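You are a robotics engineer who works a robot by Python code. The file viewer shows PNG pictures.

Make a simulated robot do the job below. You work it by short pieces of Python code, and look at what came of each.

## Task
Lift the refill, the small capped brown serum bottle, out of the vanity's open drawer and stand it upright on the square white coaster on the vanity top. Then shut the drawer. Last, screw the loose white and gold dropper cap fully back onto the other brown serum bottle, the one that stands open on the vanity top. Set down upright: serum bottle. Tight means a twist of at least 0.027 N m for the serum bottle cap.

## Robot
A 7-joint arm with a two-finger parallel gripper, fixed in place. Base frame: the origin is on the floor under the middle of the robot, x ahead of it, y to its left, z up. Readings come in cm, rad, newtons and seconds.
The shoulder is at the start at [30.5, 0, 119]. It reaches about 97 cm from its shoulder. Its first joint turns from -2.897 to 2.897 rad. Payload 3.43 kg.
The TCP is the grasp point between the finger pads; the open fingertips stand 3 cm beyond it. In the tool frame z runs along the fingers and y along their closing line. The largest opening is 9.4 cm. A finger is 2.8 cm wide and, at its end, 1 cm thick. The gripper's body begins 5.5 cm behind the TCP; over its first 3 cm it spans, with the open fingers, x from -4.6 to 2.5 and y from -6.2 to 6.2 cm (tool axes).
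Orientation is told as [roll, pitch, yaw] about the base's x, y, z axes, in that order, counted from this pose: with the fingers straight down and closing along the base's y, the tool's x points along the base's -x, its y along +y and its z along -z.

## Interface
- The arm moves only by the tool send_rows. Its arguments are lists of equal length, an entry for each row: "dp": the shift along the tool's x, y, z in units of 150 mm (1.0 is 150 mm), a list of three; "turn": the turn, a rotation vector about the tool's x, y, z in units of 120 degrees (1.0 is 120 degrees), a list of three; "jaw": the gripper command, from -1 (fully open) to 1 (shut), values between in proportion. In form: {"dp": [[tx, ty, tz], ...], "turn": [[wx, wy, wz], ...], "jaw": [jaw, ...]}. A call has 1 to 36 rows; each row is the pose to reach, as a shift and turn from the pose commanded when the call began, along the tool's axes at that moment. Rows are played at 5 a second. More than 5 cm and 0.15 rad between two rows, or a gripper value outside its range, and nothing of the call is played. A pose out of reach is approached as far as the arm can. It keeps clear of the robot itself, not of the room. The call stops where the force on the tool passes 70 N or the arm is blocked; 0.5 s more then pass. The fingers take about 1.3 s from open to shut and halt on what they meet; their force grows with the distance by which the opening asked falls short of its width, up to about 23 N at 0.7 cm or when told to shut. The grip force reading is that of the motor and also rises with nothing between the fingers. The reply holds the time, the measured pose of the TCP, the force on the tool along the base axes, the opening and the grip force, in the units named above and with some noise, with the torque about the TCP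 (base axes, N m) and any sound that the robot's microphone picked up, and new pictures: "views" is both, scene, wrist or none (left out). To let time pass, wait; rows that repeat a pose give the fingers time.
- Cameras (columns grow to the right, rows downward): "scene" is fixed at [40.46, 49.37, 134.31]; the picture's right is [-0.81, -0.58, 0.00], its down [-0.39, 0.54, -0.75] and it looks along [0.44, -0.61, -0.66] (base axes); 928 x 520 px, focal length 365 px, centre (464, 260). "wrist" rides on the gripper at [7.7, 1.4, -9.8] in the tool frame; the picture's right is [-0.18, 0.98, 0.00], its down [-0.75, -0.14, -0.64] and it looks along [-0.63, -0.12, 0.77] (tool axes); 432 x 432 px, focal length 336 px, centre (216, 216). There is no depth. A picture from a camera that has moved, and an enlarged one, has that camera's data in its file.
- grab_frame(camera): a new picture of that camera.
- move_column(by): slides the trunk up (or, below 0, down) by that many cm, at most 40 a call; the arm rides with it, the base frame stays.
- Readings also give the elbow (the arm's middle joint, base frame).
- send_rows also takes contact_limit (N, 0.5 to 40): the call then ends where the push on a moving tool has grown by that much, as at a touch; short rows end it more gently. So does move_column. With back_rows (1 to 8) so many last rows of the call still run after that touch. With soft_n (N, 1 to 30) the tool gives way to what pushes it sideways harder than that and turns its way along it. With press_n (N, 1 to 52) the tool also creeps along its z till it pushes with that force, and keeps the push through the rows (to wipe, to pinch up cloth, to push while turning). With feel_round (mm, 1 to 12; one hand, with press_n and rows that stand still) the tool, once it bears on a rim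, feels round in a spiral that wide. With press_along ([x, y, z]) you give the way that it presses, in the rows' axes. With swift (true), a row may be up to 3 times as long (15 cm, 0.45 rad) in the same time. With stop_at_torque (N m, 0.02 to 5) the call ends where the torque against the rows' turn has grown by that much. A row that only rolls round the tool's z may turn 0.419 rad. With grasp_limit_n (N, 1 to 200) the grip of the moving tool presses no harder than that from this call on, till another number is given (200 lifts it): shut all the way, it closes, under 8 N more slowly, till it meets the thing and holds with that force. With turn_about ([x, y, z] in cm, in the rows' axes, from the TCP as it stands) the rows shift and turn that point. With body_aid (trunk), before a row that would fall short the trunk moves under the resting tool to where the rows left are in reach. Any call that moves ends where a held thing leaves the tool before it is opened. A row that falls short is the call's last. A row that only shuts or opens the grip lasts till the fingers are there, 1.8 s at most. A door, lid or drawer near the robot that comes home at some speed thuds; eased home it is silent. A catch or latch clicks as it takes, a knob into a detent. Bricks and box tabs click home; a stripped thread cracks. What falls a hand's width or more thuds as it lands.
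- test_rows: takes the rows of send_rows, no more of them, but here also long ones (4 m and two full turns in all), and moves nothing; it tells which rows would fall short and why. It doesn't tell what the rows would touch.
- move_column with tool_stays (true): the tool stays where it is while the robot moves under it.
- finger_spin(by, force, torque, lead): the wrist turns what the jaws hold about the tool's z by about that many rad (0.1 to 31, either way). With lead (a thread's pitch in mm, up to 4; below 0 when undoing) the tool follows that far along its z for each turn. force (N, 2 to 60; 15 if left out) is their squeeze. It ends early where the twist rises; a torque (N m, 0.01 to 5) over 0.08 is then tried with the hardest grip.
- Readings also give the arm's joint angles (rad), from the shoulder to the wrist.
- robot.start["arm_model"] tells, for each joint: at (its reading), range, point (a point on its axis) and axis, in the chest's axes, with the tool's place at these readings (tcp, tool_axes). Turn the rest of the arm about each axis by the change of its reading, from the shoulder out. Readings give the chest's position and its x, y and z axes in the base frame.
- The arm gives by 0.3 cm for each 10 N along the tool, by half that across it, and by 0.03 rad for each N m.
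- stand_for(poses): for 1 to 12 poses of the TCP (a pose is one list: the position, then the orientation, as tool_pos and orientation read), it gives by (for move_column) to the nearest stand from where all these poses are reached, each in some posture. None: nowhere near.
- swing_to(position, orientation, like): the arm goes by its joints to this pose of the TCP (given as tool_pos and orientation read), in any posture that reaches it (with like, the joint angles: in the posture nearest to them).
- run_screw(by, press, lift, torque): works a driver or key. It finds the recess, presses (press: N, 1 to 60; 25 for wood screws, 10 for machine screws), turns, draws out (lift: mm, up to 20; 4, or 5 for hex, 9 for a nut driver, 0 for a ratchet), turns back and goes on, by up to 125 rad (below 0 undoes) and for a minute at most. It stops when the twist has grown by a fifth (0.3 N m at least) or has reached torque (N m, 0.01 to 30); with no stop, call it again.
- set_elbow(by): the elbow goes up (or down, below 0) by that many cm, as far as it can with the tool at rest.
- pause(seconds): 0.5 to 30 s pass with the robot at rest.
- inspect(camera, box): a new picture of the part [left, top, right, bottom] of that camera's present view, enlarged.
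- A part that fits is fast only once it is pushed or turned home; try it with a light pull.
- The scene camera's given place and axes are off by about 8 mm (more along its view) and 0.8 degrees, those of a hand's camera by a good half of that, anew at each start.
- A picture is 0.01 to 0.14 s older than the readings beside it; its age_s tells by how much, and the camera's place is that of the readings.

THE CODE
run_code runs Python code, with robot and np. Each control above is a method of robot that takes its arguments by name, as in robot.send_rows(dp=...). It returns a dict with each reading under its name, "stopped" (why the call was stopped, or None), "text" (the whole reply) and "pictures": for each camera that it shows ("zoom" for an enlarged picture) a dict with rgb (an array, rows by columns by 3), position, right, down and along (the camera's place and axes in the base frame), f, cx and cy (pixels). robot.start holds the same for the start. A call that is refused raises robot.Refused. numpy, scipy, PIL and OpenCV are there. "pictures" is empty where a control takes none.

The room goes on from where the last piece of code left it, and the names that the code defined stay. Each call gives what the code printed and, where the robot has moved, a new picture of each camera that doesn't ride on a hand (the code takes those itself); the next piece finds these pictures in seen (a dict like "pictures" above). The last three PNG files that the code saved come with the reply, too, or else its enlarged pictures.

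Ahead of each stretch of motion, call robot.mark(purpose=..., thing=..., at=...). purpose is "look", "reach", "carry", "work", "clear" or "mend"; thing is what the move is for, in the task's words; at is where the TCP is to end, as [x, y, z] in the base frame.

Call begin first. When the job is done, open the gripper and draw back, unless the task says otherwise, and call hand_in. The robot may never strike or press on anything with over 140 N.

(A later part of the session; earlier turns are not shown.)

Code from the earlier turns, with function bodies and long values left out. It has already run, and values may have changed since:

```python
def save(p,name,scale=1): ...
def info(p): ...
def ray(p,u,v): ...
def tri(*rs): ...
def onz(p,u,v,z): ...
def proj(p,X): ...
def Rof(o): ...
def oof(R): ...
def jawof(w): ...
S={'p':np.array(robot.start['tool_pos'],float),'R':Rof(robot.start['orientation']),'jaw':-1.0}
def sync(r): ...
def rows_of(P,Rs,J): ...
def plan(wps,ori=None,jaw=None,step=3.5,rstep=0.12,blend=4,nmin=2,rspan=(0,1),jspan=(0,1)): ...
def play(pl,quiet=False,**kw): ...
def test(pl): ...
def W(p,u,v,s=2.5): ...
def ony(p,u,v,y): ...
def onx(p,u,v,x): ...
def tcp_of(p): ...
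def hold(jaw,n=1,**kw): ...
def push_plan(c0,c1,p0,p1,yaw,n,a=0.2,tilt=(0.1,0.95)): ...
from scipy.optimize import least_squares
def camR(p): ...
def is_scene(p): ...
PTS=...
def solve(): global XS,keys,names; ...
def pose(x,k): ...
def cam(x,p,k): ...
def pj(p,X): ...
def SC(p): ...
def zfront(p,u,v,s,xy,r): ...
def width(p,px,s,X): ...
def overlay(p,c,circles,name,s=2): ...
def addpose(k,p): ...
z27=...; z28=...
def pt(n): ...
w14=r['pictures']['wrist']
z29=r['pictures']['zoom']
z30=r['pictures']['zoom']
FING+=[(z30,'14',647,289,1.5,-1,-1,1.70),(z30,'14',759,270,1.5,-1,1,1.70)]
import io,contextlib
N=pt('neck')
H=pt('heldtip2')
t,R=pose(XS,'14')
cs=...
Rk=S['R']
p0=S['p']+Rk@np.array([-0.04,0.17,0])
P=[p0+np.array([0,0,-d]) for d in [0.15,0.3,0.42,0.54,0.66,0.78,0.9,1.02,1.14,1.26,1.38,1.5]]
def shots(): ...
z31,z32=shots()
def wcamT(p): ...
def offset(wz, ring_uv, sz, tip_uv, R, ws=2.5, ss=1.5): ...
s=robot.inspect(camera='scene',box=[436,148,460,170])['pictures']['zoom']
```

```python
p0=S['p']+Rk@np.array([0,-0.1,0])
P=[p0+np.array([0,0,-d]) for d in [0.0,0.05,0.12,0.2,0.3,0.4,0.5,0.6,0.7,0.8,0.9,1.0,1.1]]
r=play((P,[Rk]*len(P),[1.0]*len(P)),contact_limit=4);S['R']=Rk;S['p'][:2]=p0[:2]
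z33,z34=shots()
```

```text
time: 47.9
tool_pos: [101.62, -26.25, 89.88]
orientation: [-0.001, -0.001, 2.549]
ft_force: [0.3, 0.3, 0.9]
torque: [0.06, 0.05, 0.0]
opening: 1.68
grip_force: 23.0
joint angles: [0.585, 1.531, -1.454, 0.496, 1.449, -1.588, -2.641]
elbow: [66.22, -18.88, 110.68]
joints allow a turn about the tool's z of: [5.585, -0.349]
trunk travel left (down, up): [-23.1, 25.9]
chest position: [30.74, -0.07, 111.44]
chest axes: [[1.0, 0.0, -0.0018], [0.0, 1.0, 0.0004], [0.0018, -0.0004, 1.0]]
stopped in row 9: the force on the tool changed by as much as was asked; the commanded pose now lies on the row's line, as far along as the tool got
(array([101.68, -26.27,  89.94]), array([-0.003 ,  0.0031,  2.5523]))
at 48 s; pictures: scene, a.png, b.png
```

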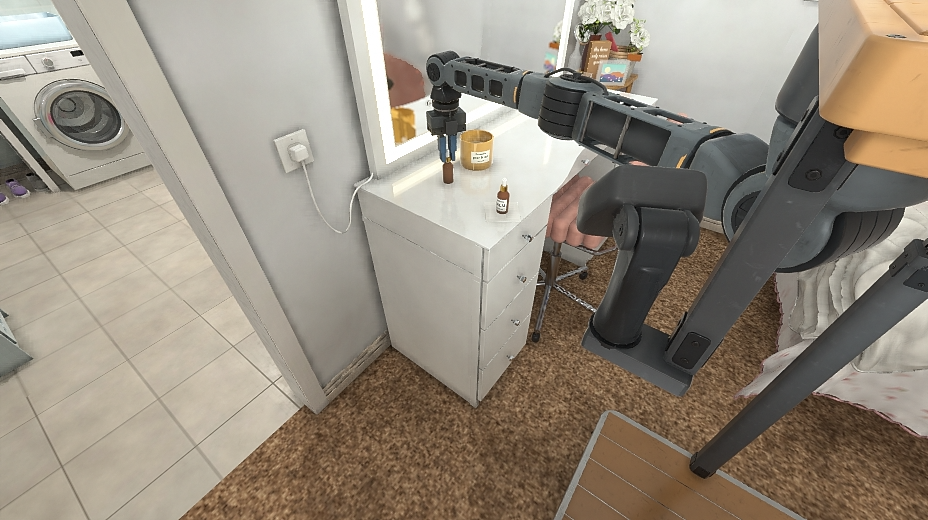

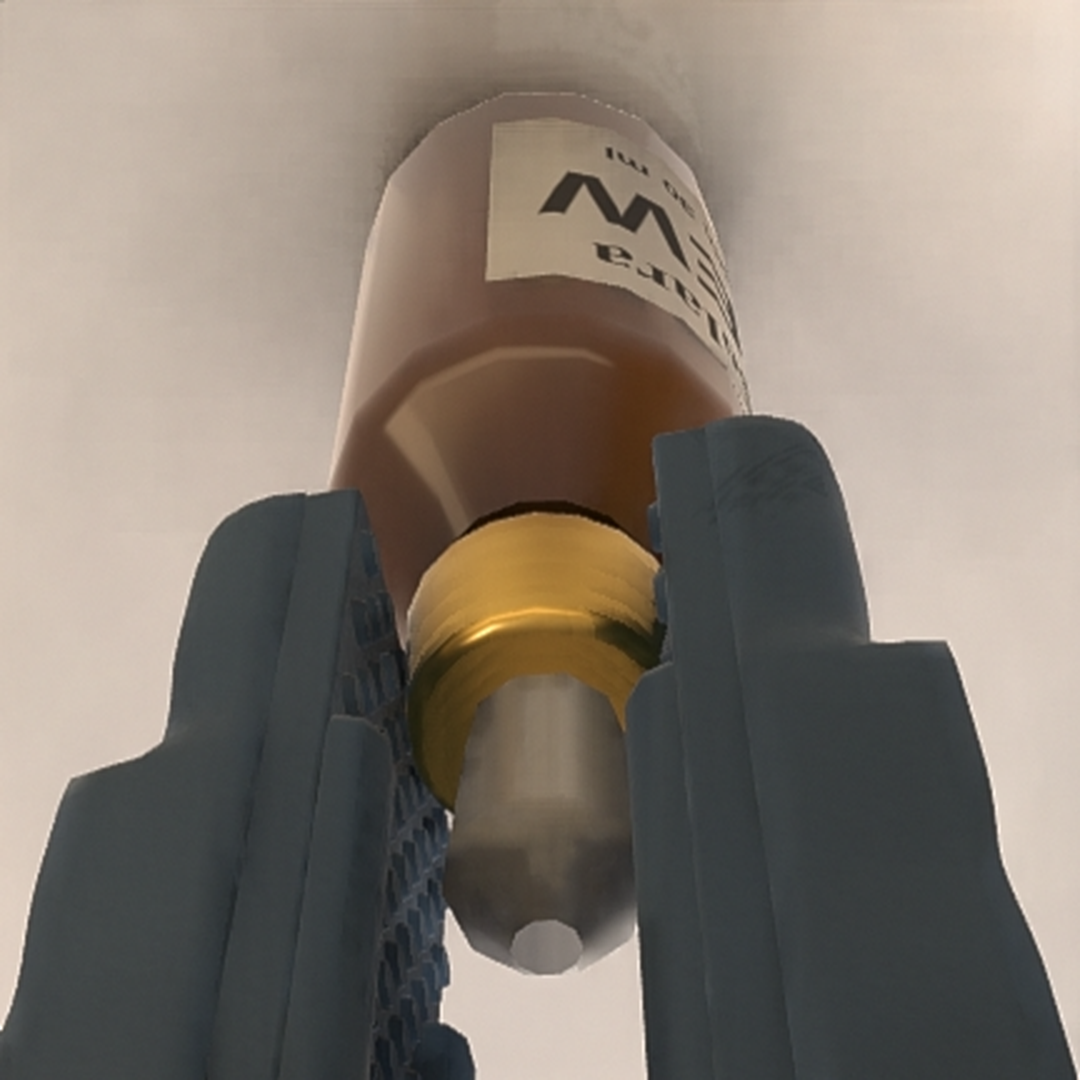

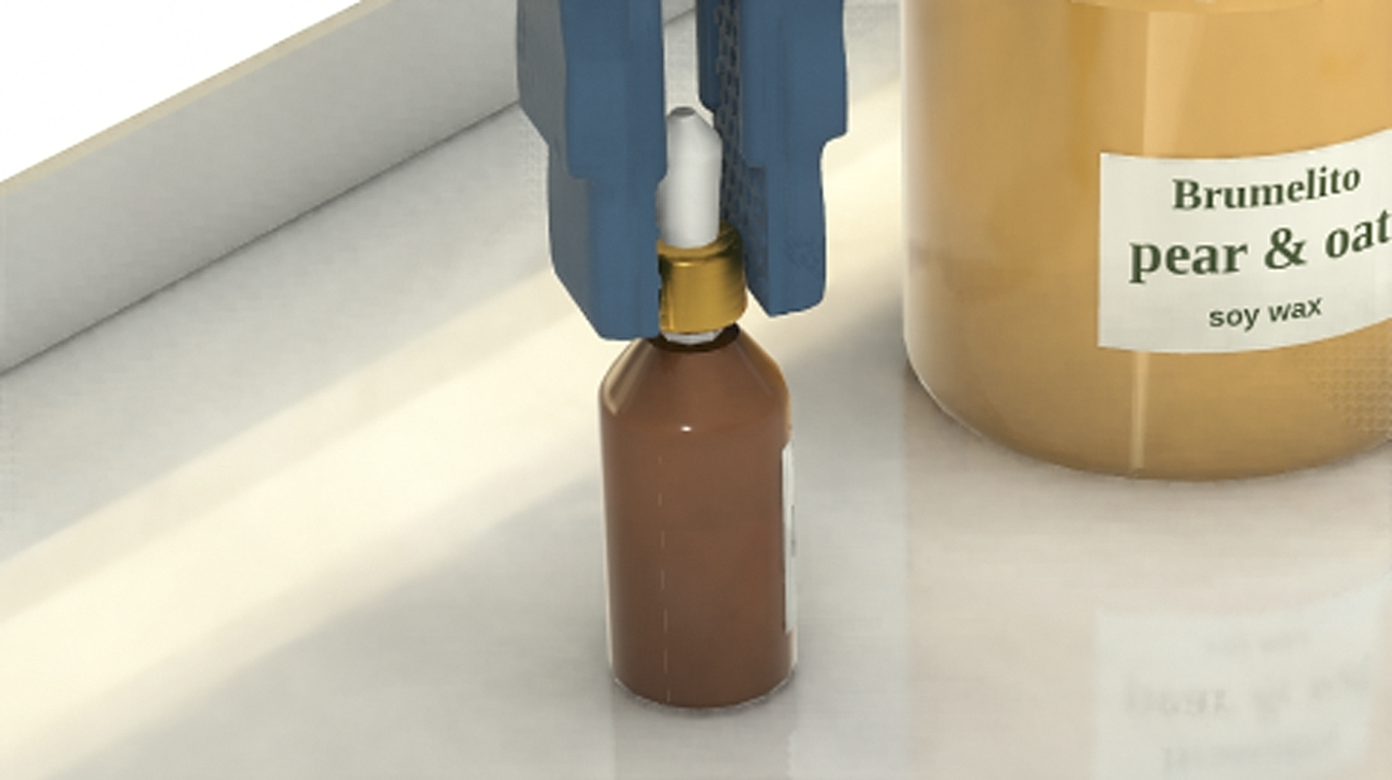

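```python
print(offset(z33,(543,501),z34,(682,112),Rk))
robot.mark(purpose='work',thing='white and gold dropper cap',at=[101.62,-26.15,89.55])
def twist(total,step,press,tq,about=(-0.07,0,0)):
    n=int(round(abs(total)/step));ang=np.linspace(0,total,n+1)[1:]
    ang=np.r_[0,ang]
    kw=dict(dp=[[0,0,0]]*len(ang),turn=[[0,0,float(a/np.radians(120))] for a in ang],jaw=[1.0]*len(ang),press_n=press,turn_about=list(about))
    if tq: kw['stop_at_torque']=tq
    r=robot.send_rows(**kw);sync(r);S['R']=Rof([0,0,r['orientation'][2]]);print(r['text']);return r
r=twist(3.2,0.25,5,0.06)
z35,z36=shots()
```

```text
(array([1.000e-03, 1.800e-02, 3.086e+00]), array([ 0.016,  0.002,  0.016, -0.001]))
time: 51.3
tool_pos: [101.5, -26.12, 89.59]
orientation: [0.001, -0.006, -0.65]
ft_force: [1.2, -0.1, 4.2]
torque: [0.02, -0.08, -0.05]
opening: 1.68
grip_force: 23.0
joint angles: [0.588, 1.456, -1.178, 0.543, 1.169, -1.662, 0.562]
elbow: [66.01, -19.21, 108.41]
joints allow a turn about the tool's z of: [2.443, -3.491]
trunk travel left (down, up): [-23.1, 25.9]
chest position: [30.73, -0.07, 111.45]
chest axes: [[1.0, 0.0, -0.0017], [0.0, 1.0, 0.0004], [0.0017, -0.0004, 1.0]]
(array([101.58, -26.07,  89.67]), array([-0.0029, -0.0047, -0.6483]))
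at 51 s; pictures: scene, a.png, b.png
```

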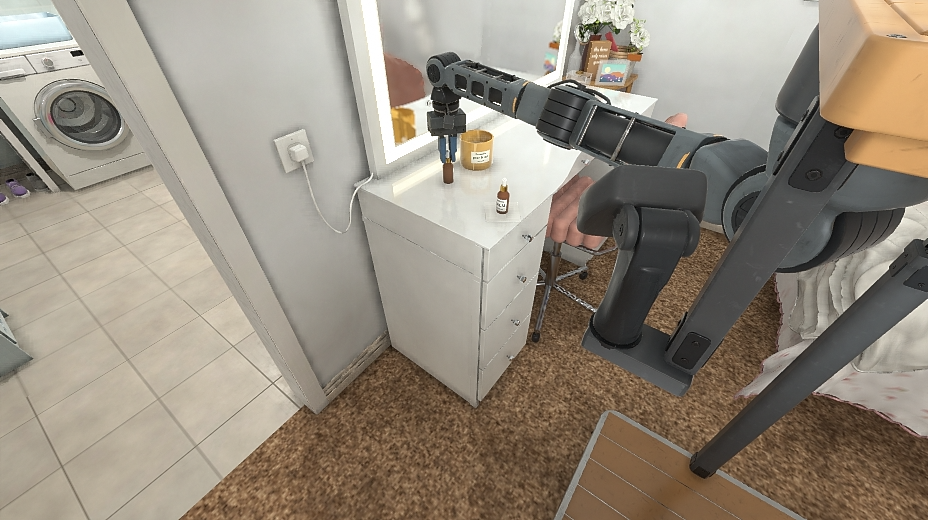

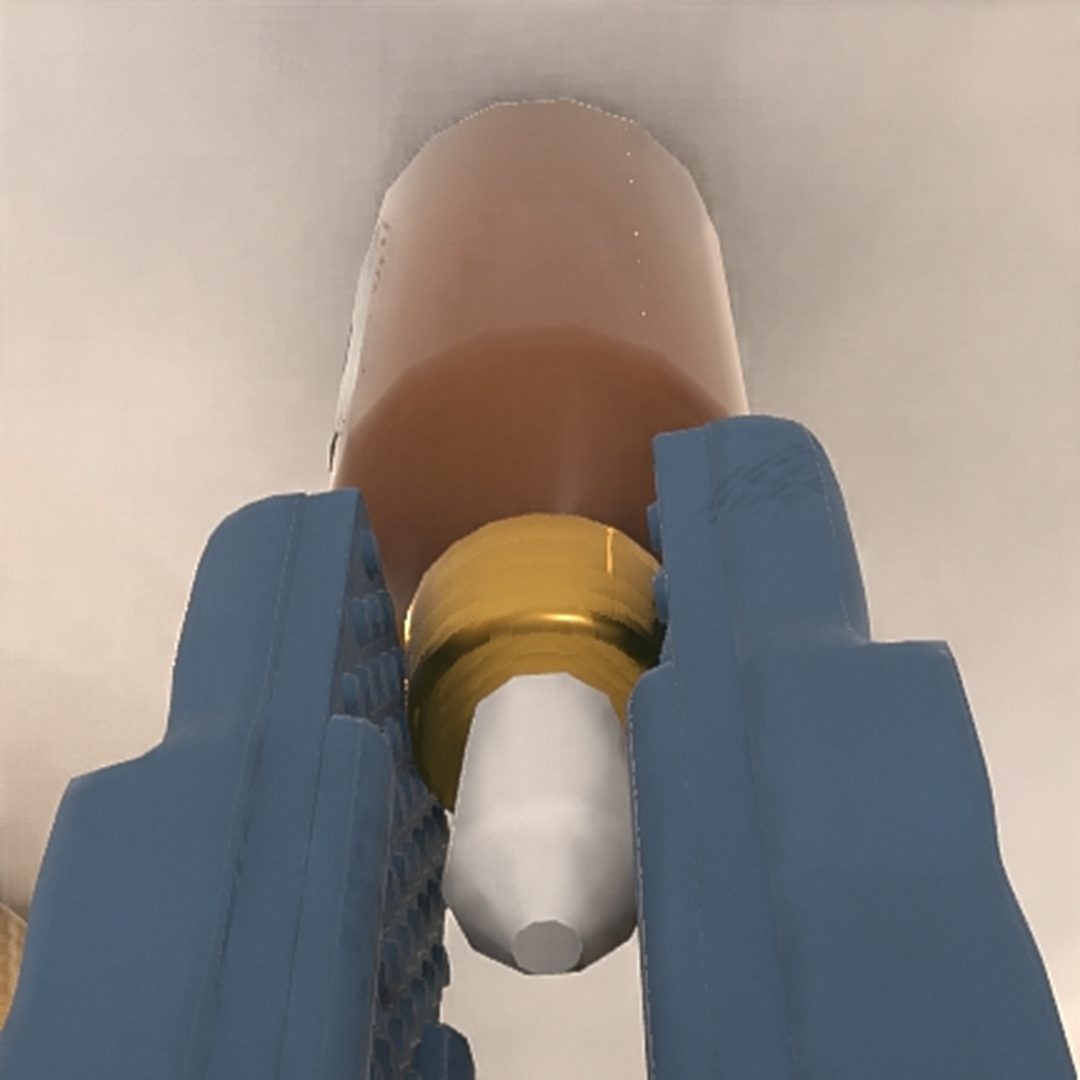

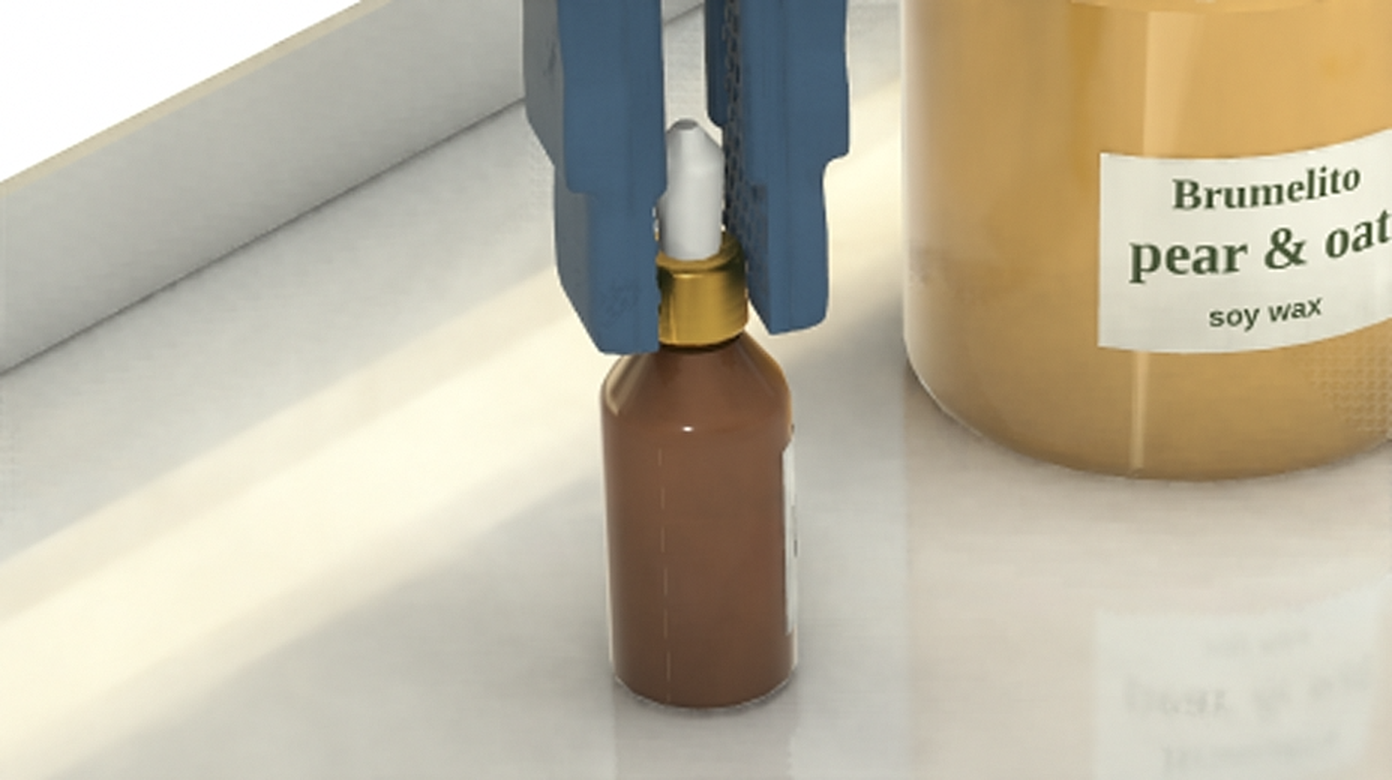

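```python
r=twist(1.7,0.13,10,0.05)
z37,z38=shots()
```

```text
time: 55.0
tool_pos: [101.52, -26.17, 89.52]
orientation: [0.0, -0.003, -2.204]
ft_force: [-0.2, -0.4, 1.1]
torque: [-0.08, 0.04, 0.01]
opening: 1.68
grip_force: 23.2
joint angles: [0.552, 1.426, -1.005, 0.503, 1.0, -1.698, 2.075]
elbow: [66.39, -18.15, 107.81]
joints allow a turn about the tool's z of: [0.873, -5.061]
trunk travel left (down, up): [-23.1, 25.9]
chest position: [30.74, -0.08, 111.43]
chest axes: [[1.0, 0.0, -0.0018], [0.0, 1.0, 0.0004], [0.0018, -0.0004, 1.0]]
stopped in row 14: the torque grew by the amount asked; the commanded pose is now the measured one
(array([101.56, -26.21,  89.57]), array([-3.8000e-03,  1.1000e-03, -2.2036e+00]))
at 55 s; pictures: scene, a.png, b.png
```

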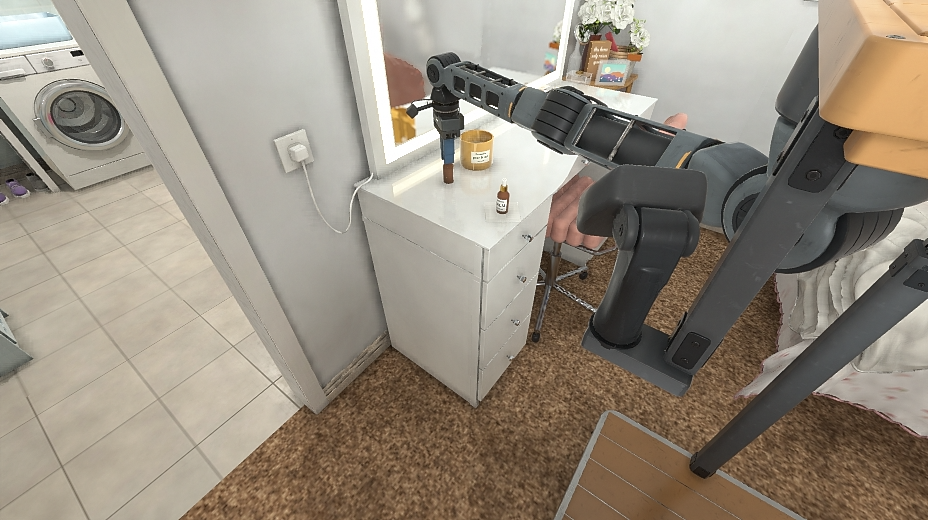

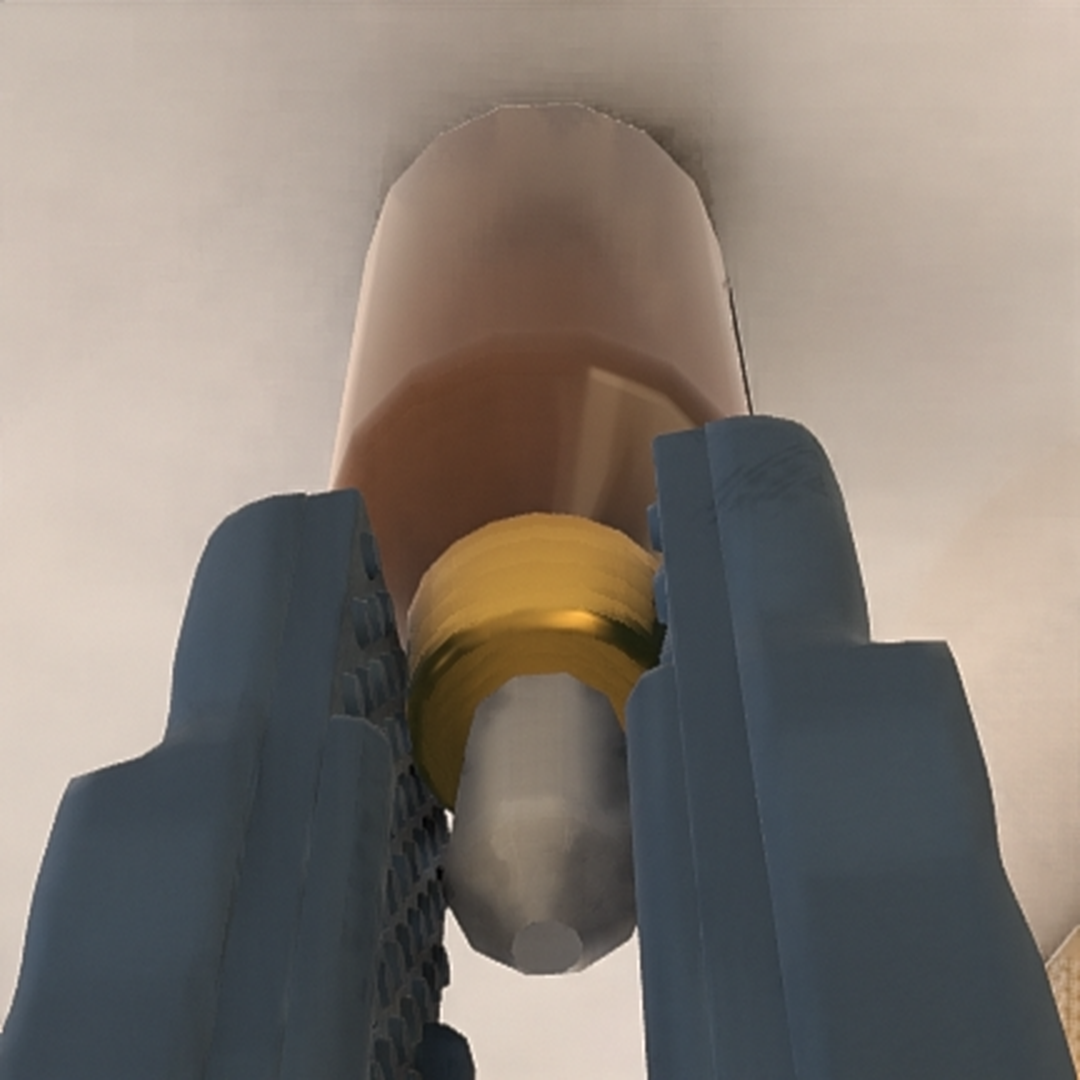

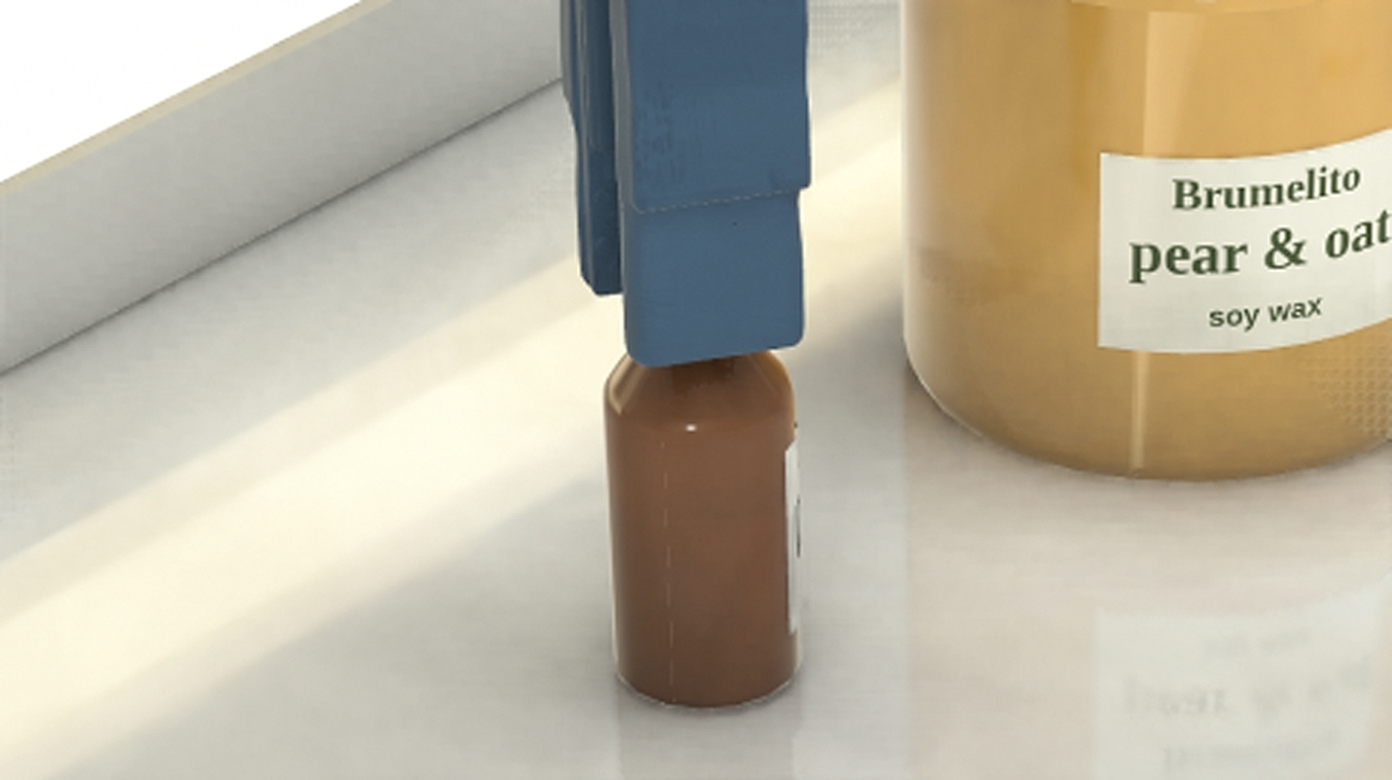

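```python
ang=np.r_[0,0,0,np.arange(1,8)*0.03]
r=robot.send_rows(dp=[[0,0,0]]*len(ang),turn=[[0,0,float(a/np.radians(120))] for a in ang],jaw=[1.0]*len(ang),press_n=10,turn_about=[-0.07,0,0],stop_at_torque=0.07)
sync(r);S['R']=Rof([0,0,r['orientation'][2]]);print(r['text'])
z39,z40=shots()
```

```text
time: 56.8
tool_pos: [101.53, -26.15, 89.52]
orientation: [0.0, -0.001, -2.254]
ft_force: [-0.4, 0.5, 0.0]
torque: [0.04, -0.01, -0.03]
opening: 1.68
grip_force: 22.7
joint angles: [0.55, 1.424, -0.995, 0.501, 0.991, -1.7, 2.122]
elbow: [66.71, -18.22, 107.75]
joints allow a turn about the tool's z of: [0.873, -5.061]
trunk travel left (down, up): [-23.1, 25.9]
chest position: [30.74, -0.07, 111.43]
chest axes: [[1.0, 0.0, -0.0018], [0.0, 1.0, 0.0004], [0.0018, -0.0004, 1.0]]
stopped in row 6: the torque grew by the amount asked; the commanded pose is now the measured one
(array([101.66, -26.23,  89.59]), array([-2.2000e-03,  6.0000e-04, -2.2522e+00]))
at 57 s; pictures: scene, a.png, b.png
```

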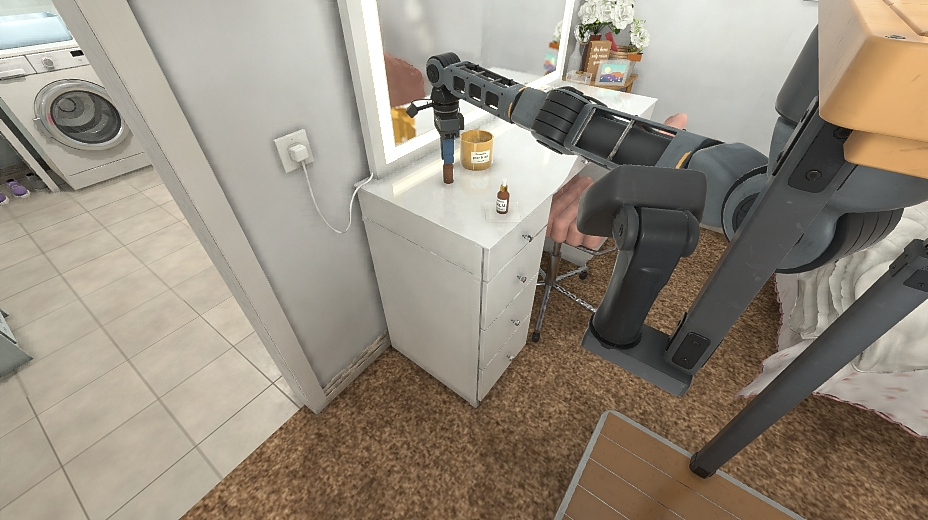

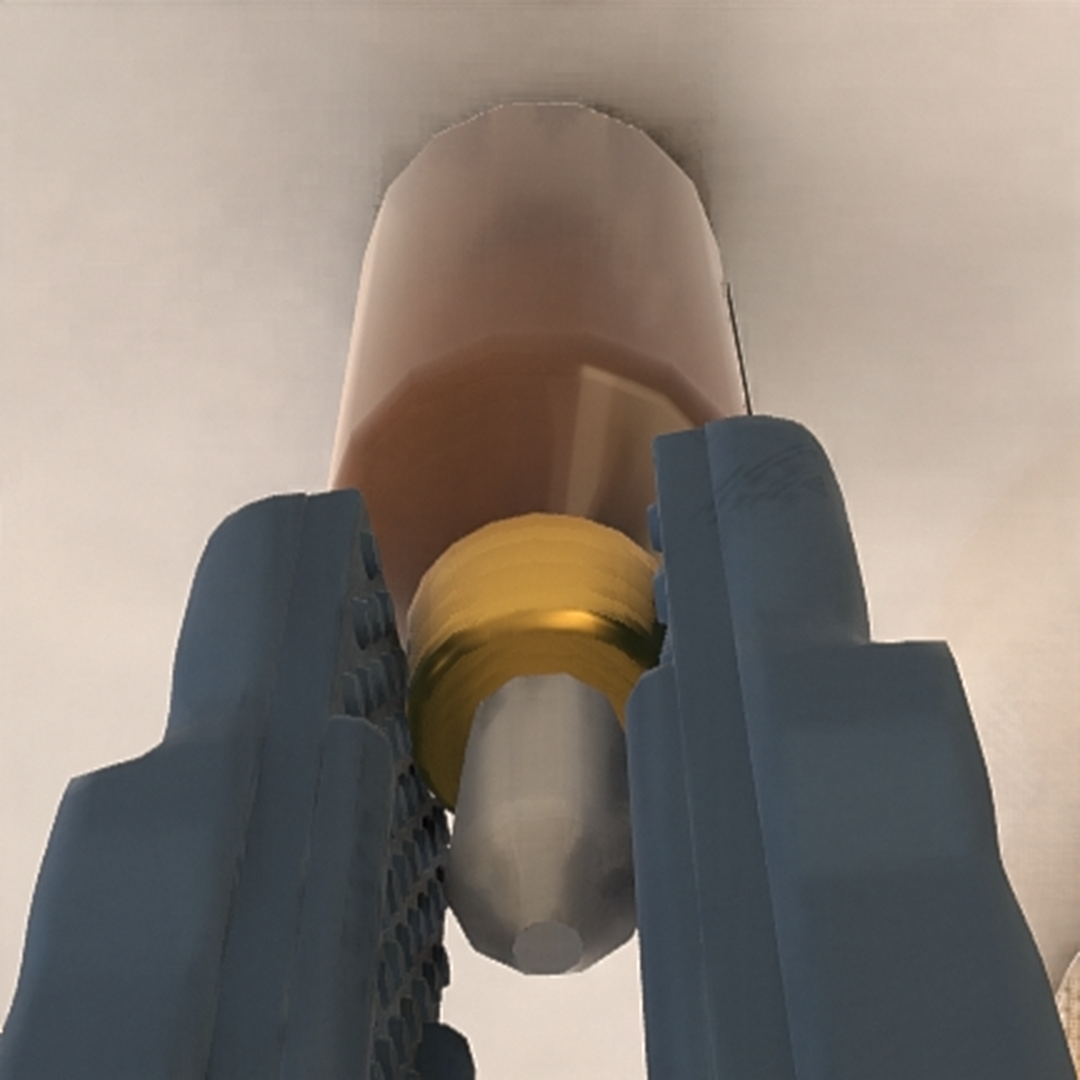

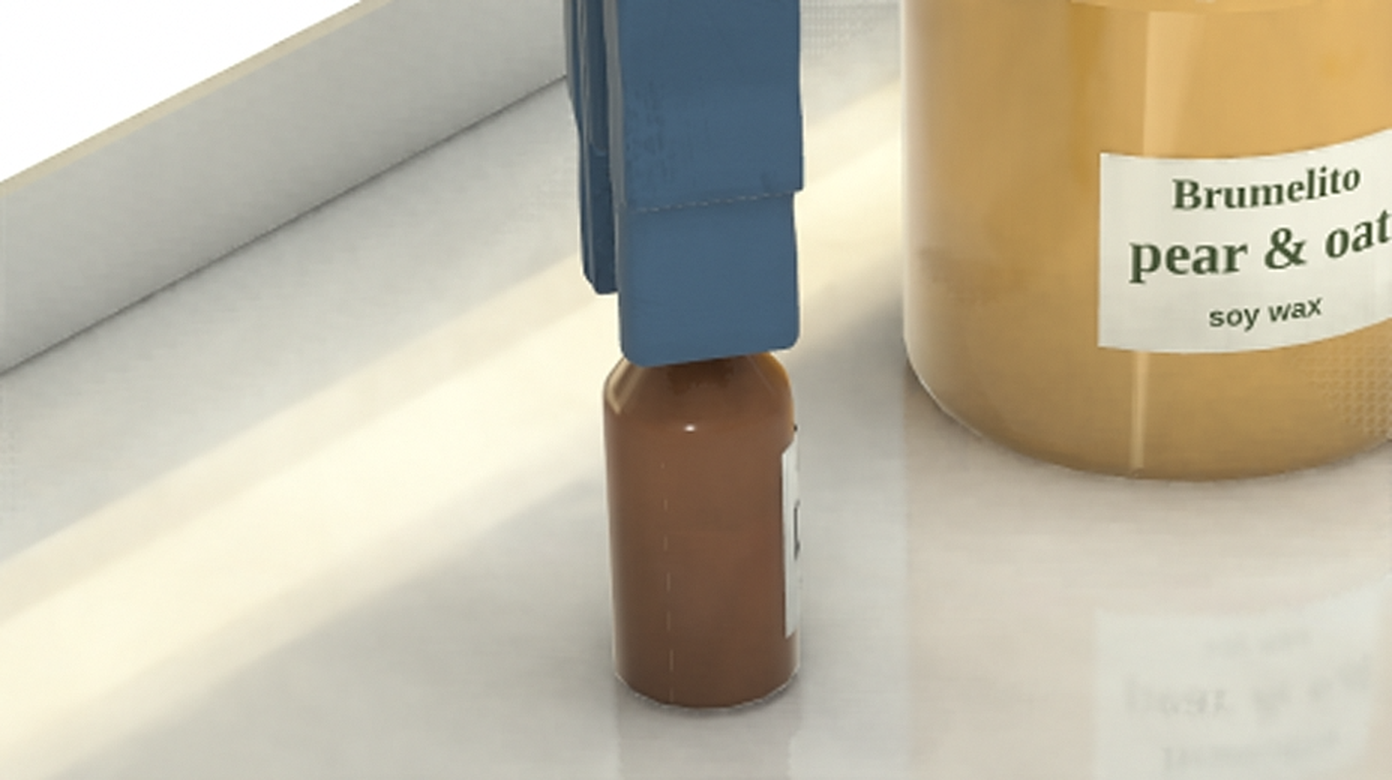

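```python
S['jaw']=jawof(4.5)
a=plan([(101.0,-26.1,98),(91,-27,100)],jaw=-1.0,step=3.0,blend=4,jspan=(0,0.6))
t=test(a)
if 'every row' in t['text']:
    robot.mark(purpose='clear',thing='white and gold dropper cap',at=[91,-27,100])
    r=hold(jawof(4.5),quiet=True);print(r['opening'],r['stopped'])
    r=play(a)
    z41=robot.inspect(camera='scene',box=[423,143,473,188])['pictures']['zoom']; save(z41,'a.png',1.5)
    z42=robot.inspect(camera='scene',box=[400,120,600,400])['pictures']['zoom']; save(z42,'b.png',1.5)
    z43=robot.inspect(camera='scene',box=[425,140,545,230])['pictures']['zoom']; save(z43,'c.png',1.5)
```

```text
8 every row is in reach
4.49 None
time: 61.1
tool_pos: [90.94, -26.84, 99.99]
orientation: [0.005, 0.004, -2.257]
ft_force: [-0.1, -0.2, 0.1]
torque: [0.01, 0.01, 0.03]
opening: 9.35
grip_force: 0.1
joint angles: [0.942, 1.461, -1.134, 1.236, 1.306, -1.932, 2.475]
elbow: [57.01, -30.39, 109.0]
joints allow a turn about the tool's z of: [0.524, -5.411]
trunk travel left (down, up): [-23.1, 25.9]
chest position: [30.71, 0.0, 111.63]
chest axes: [[1.0, -0.0001, -0.0017], [0.0001, 1.0, 0.0006], [0.0017, -0.0006, 1.0]]
at 61 s; pictures: scene, a.png, b.png, c.png
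```

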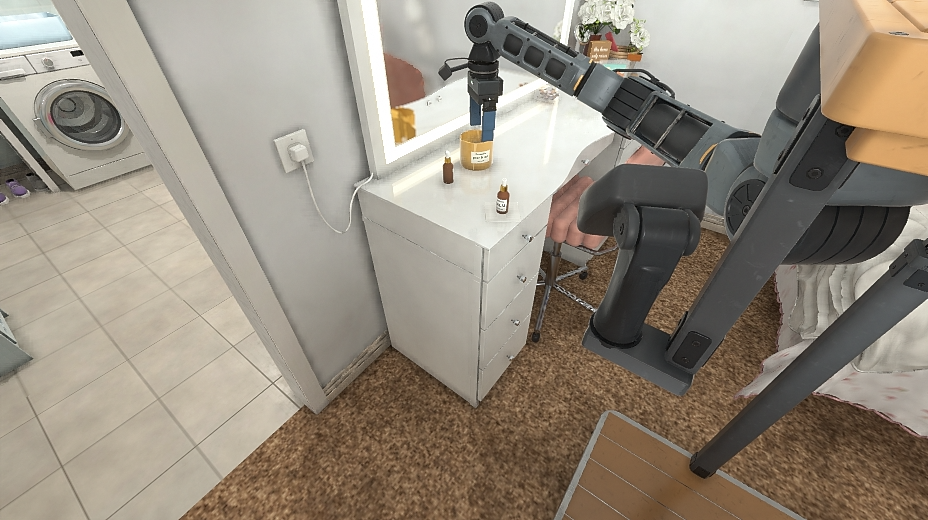

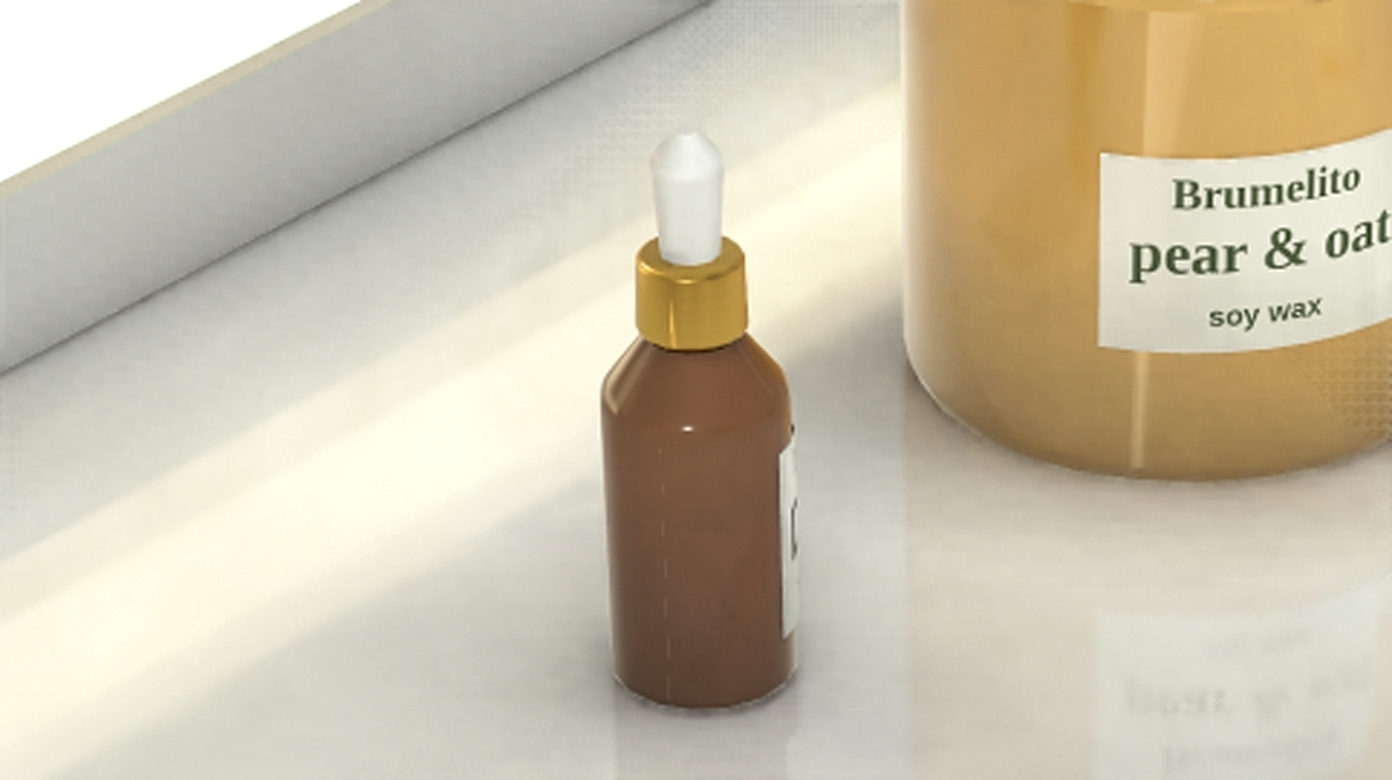

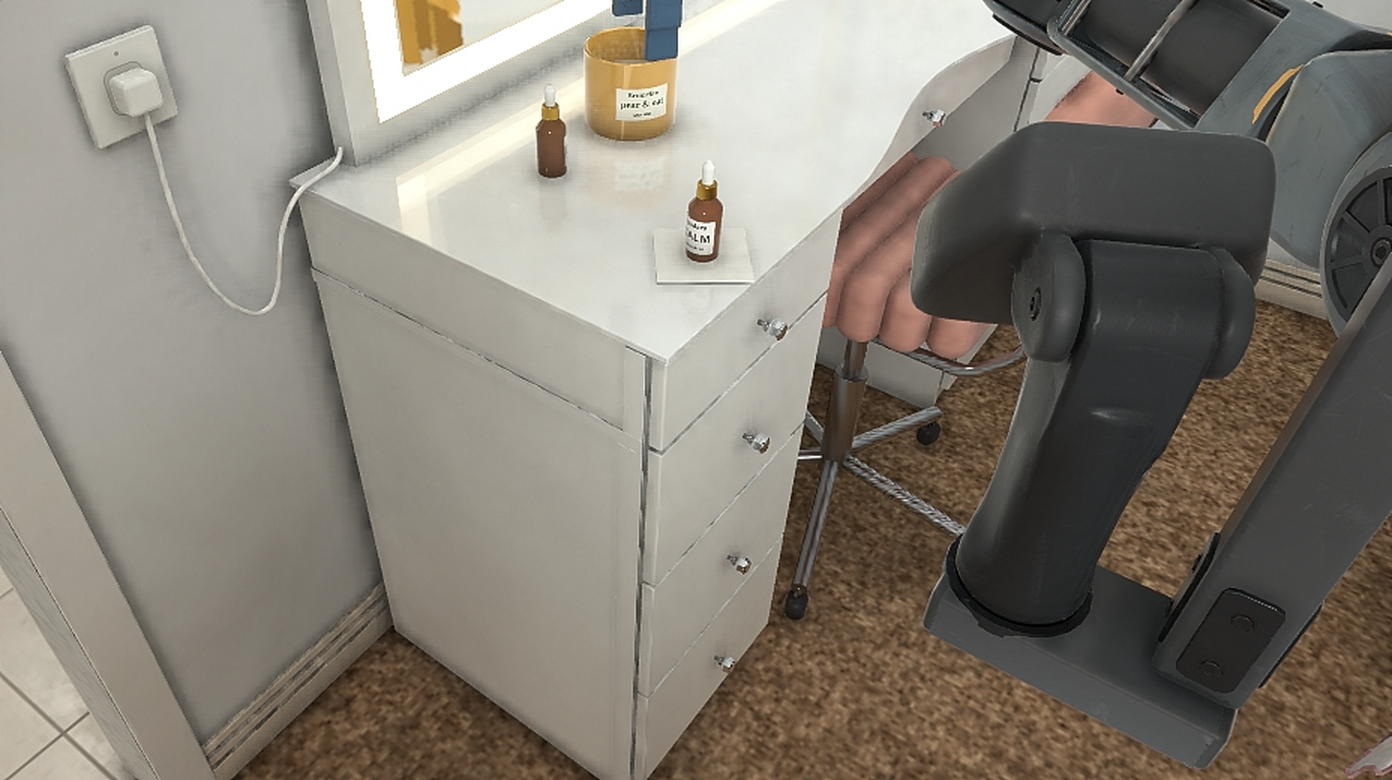

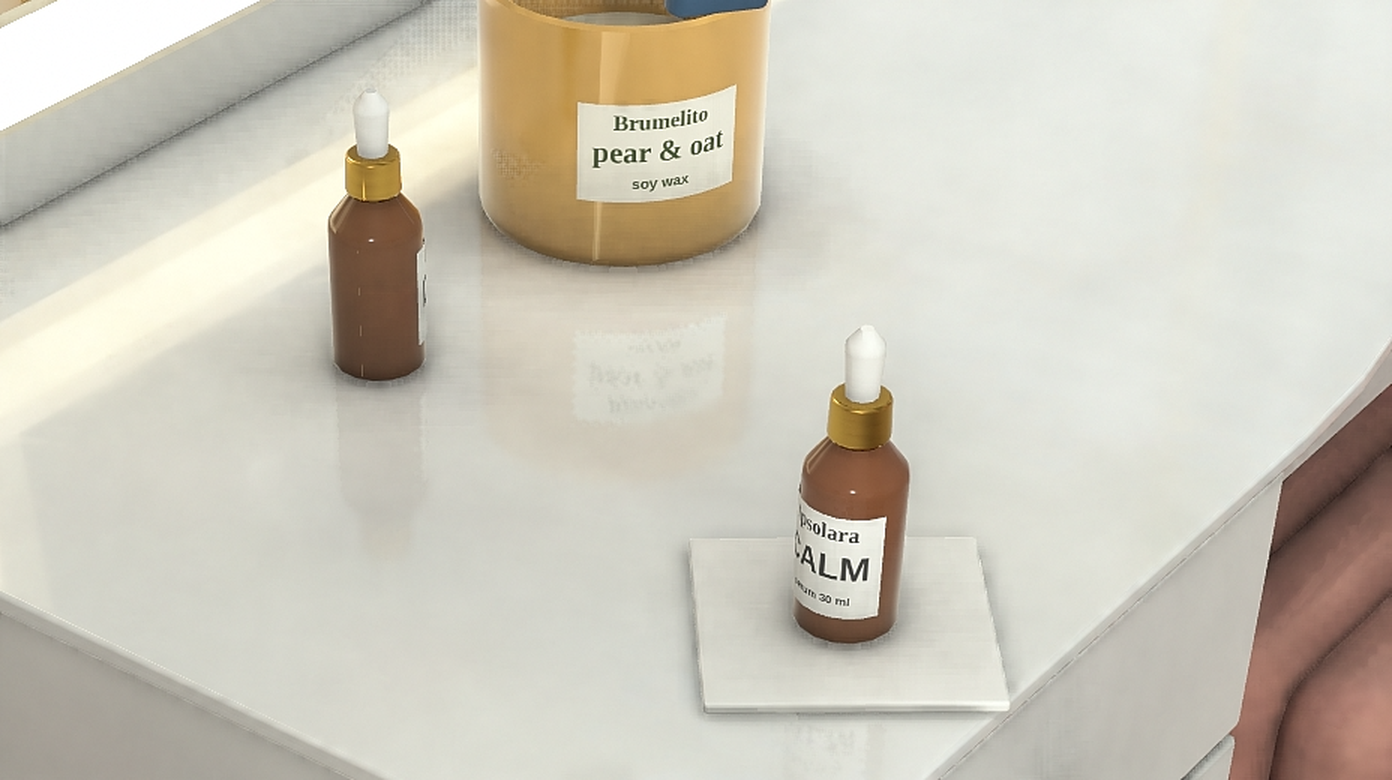

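Request:
hand_in()

```text
Handed in.
```

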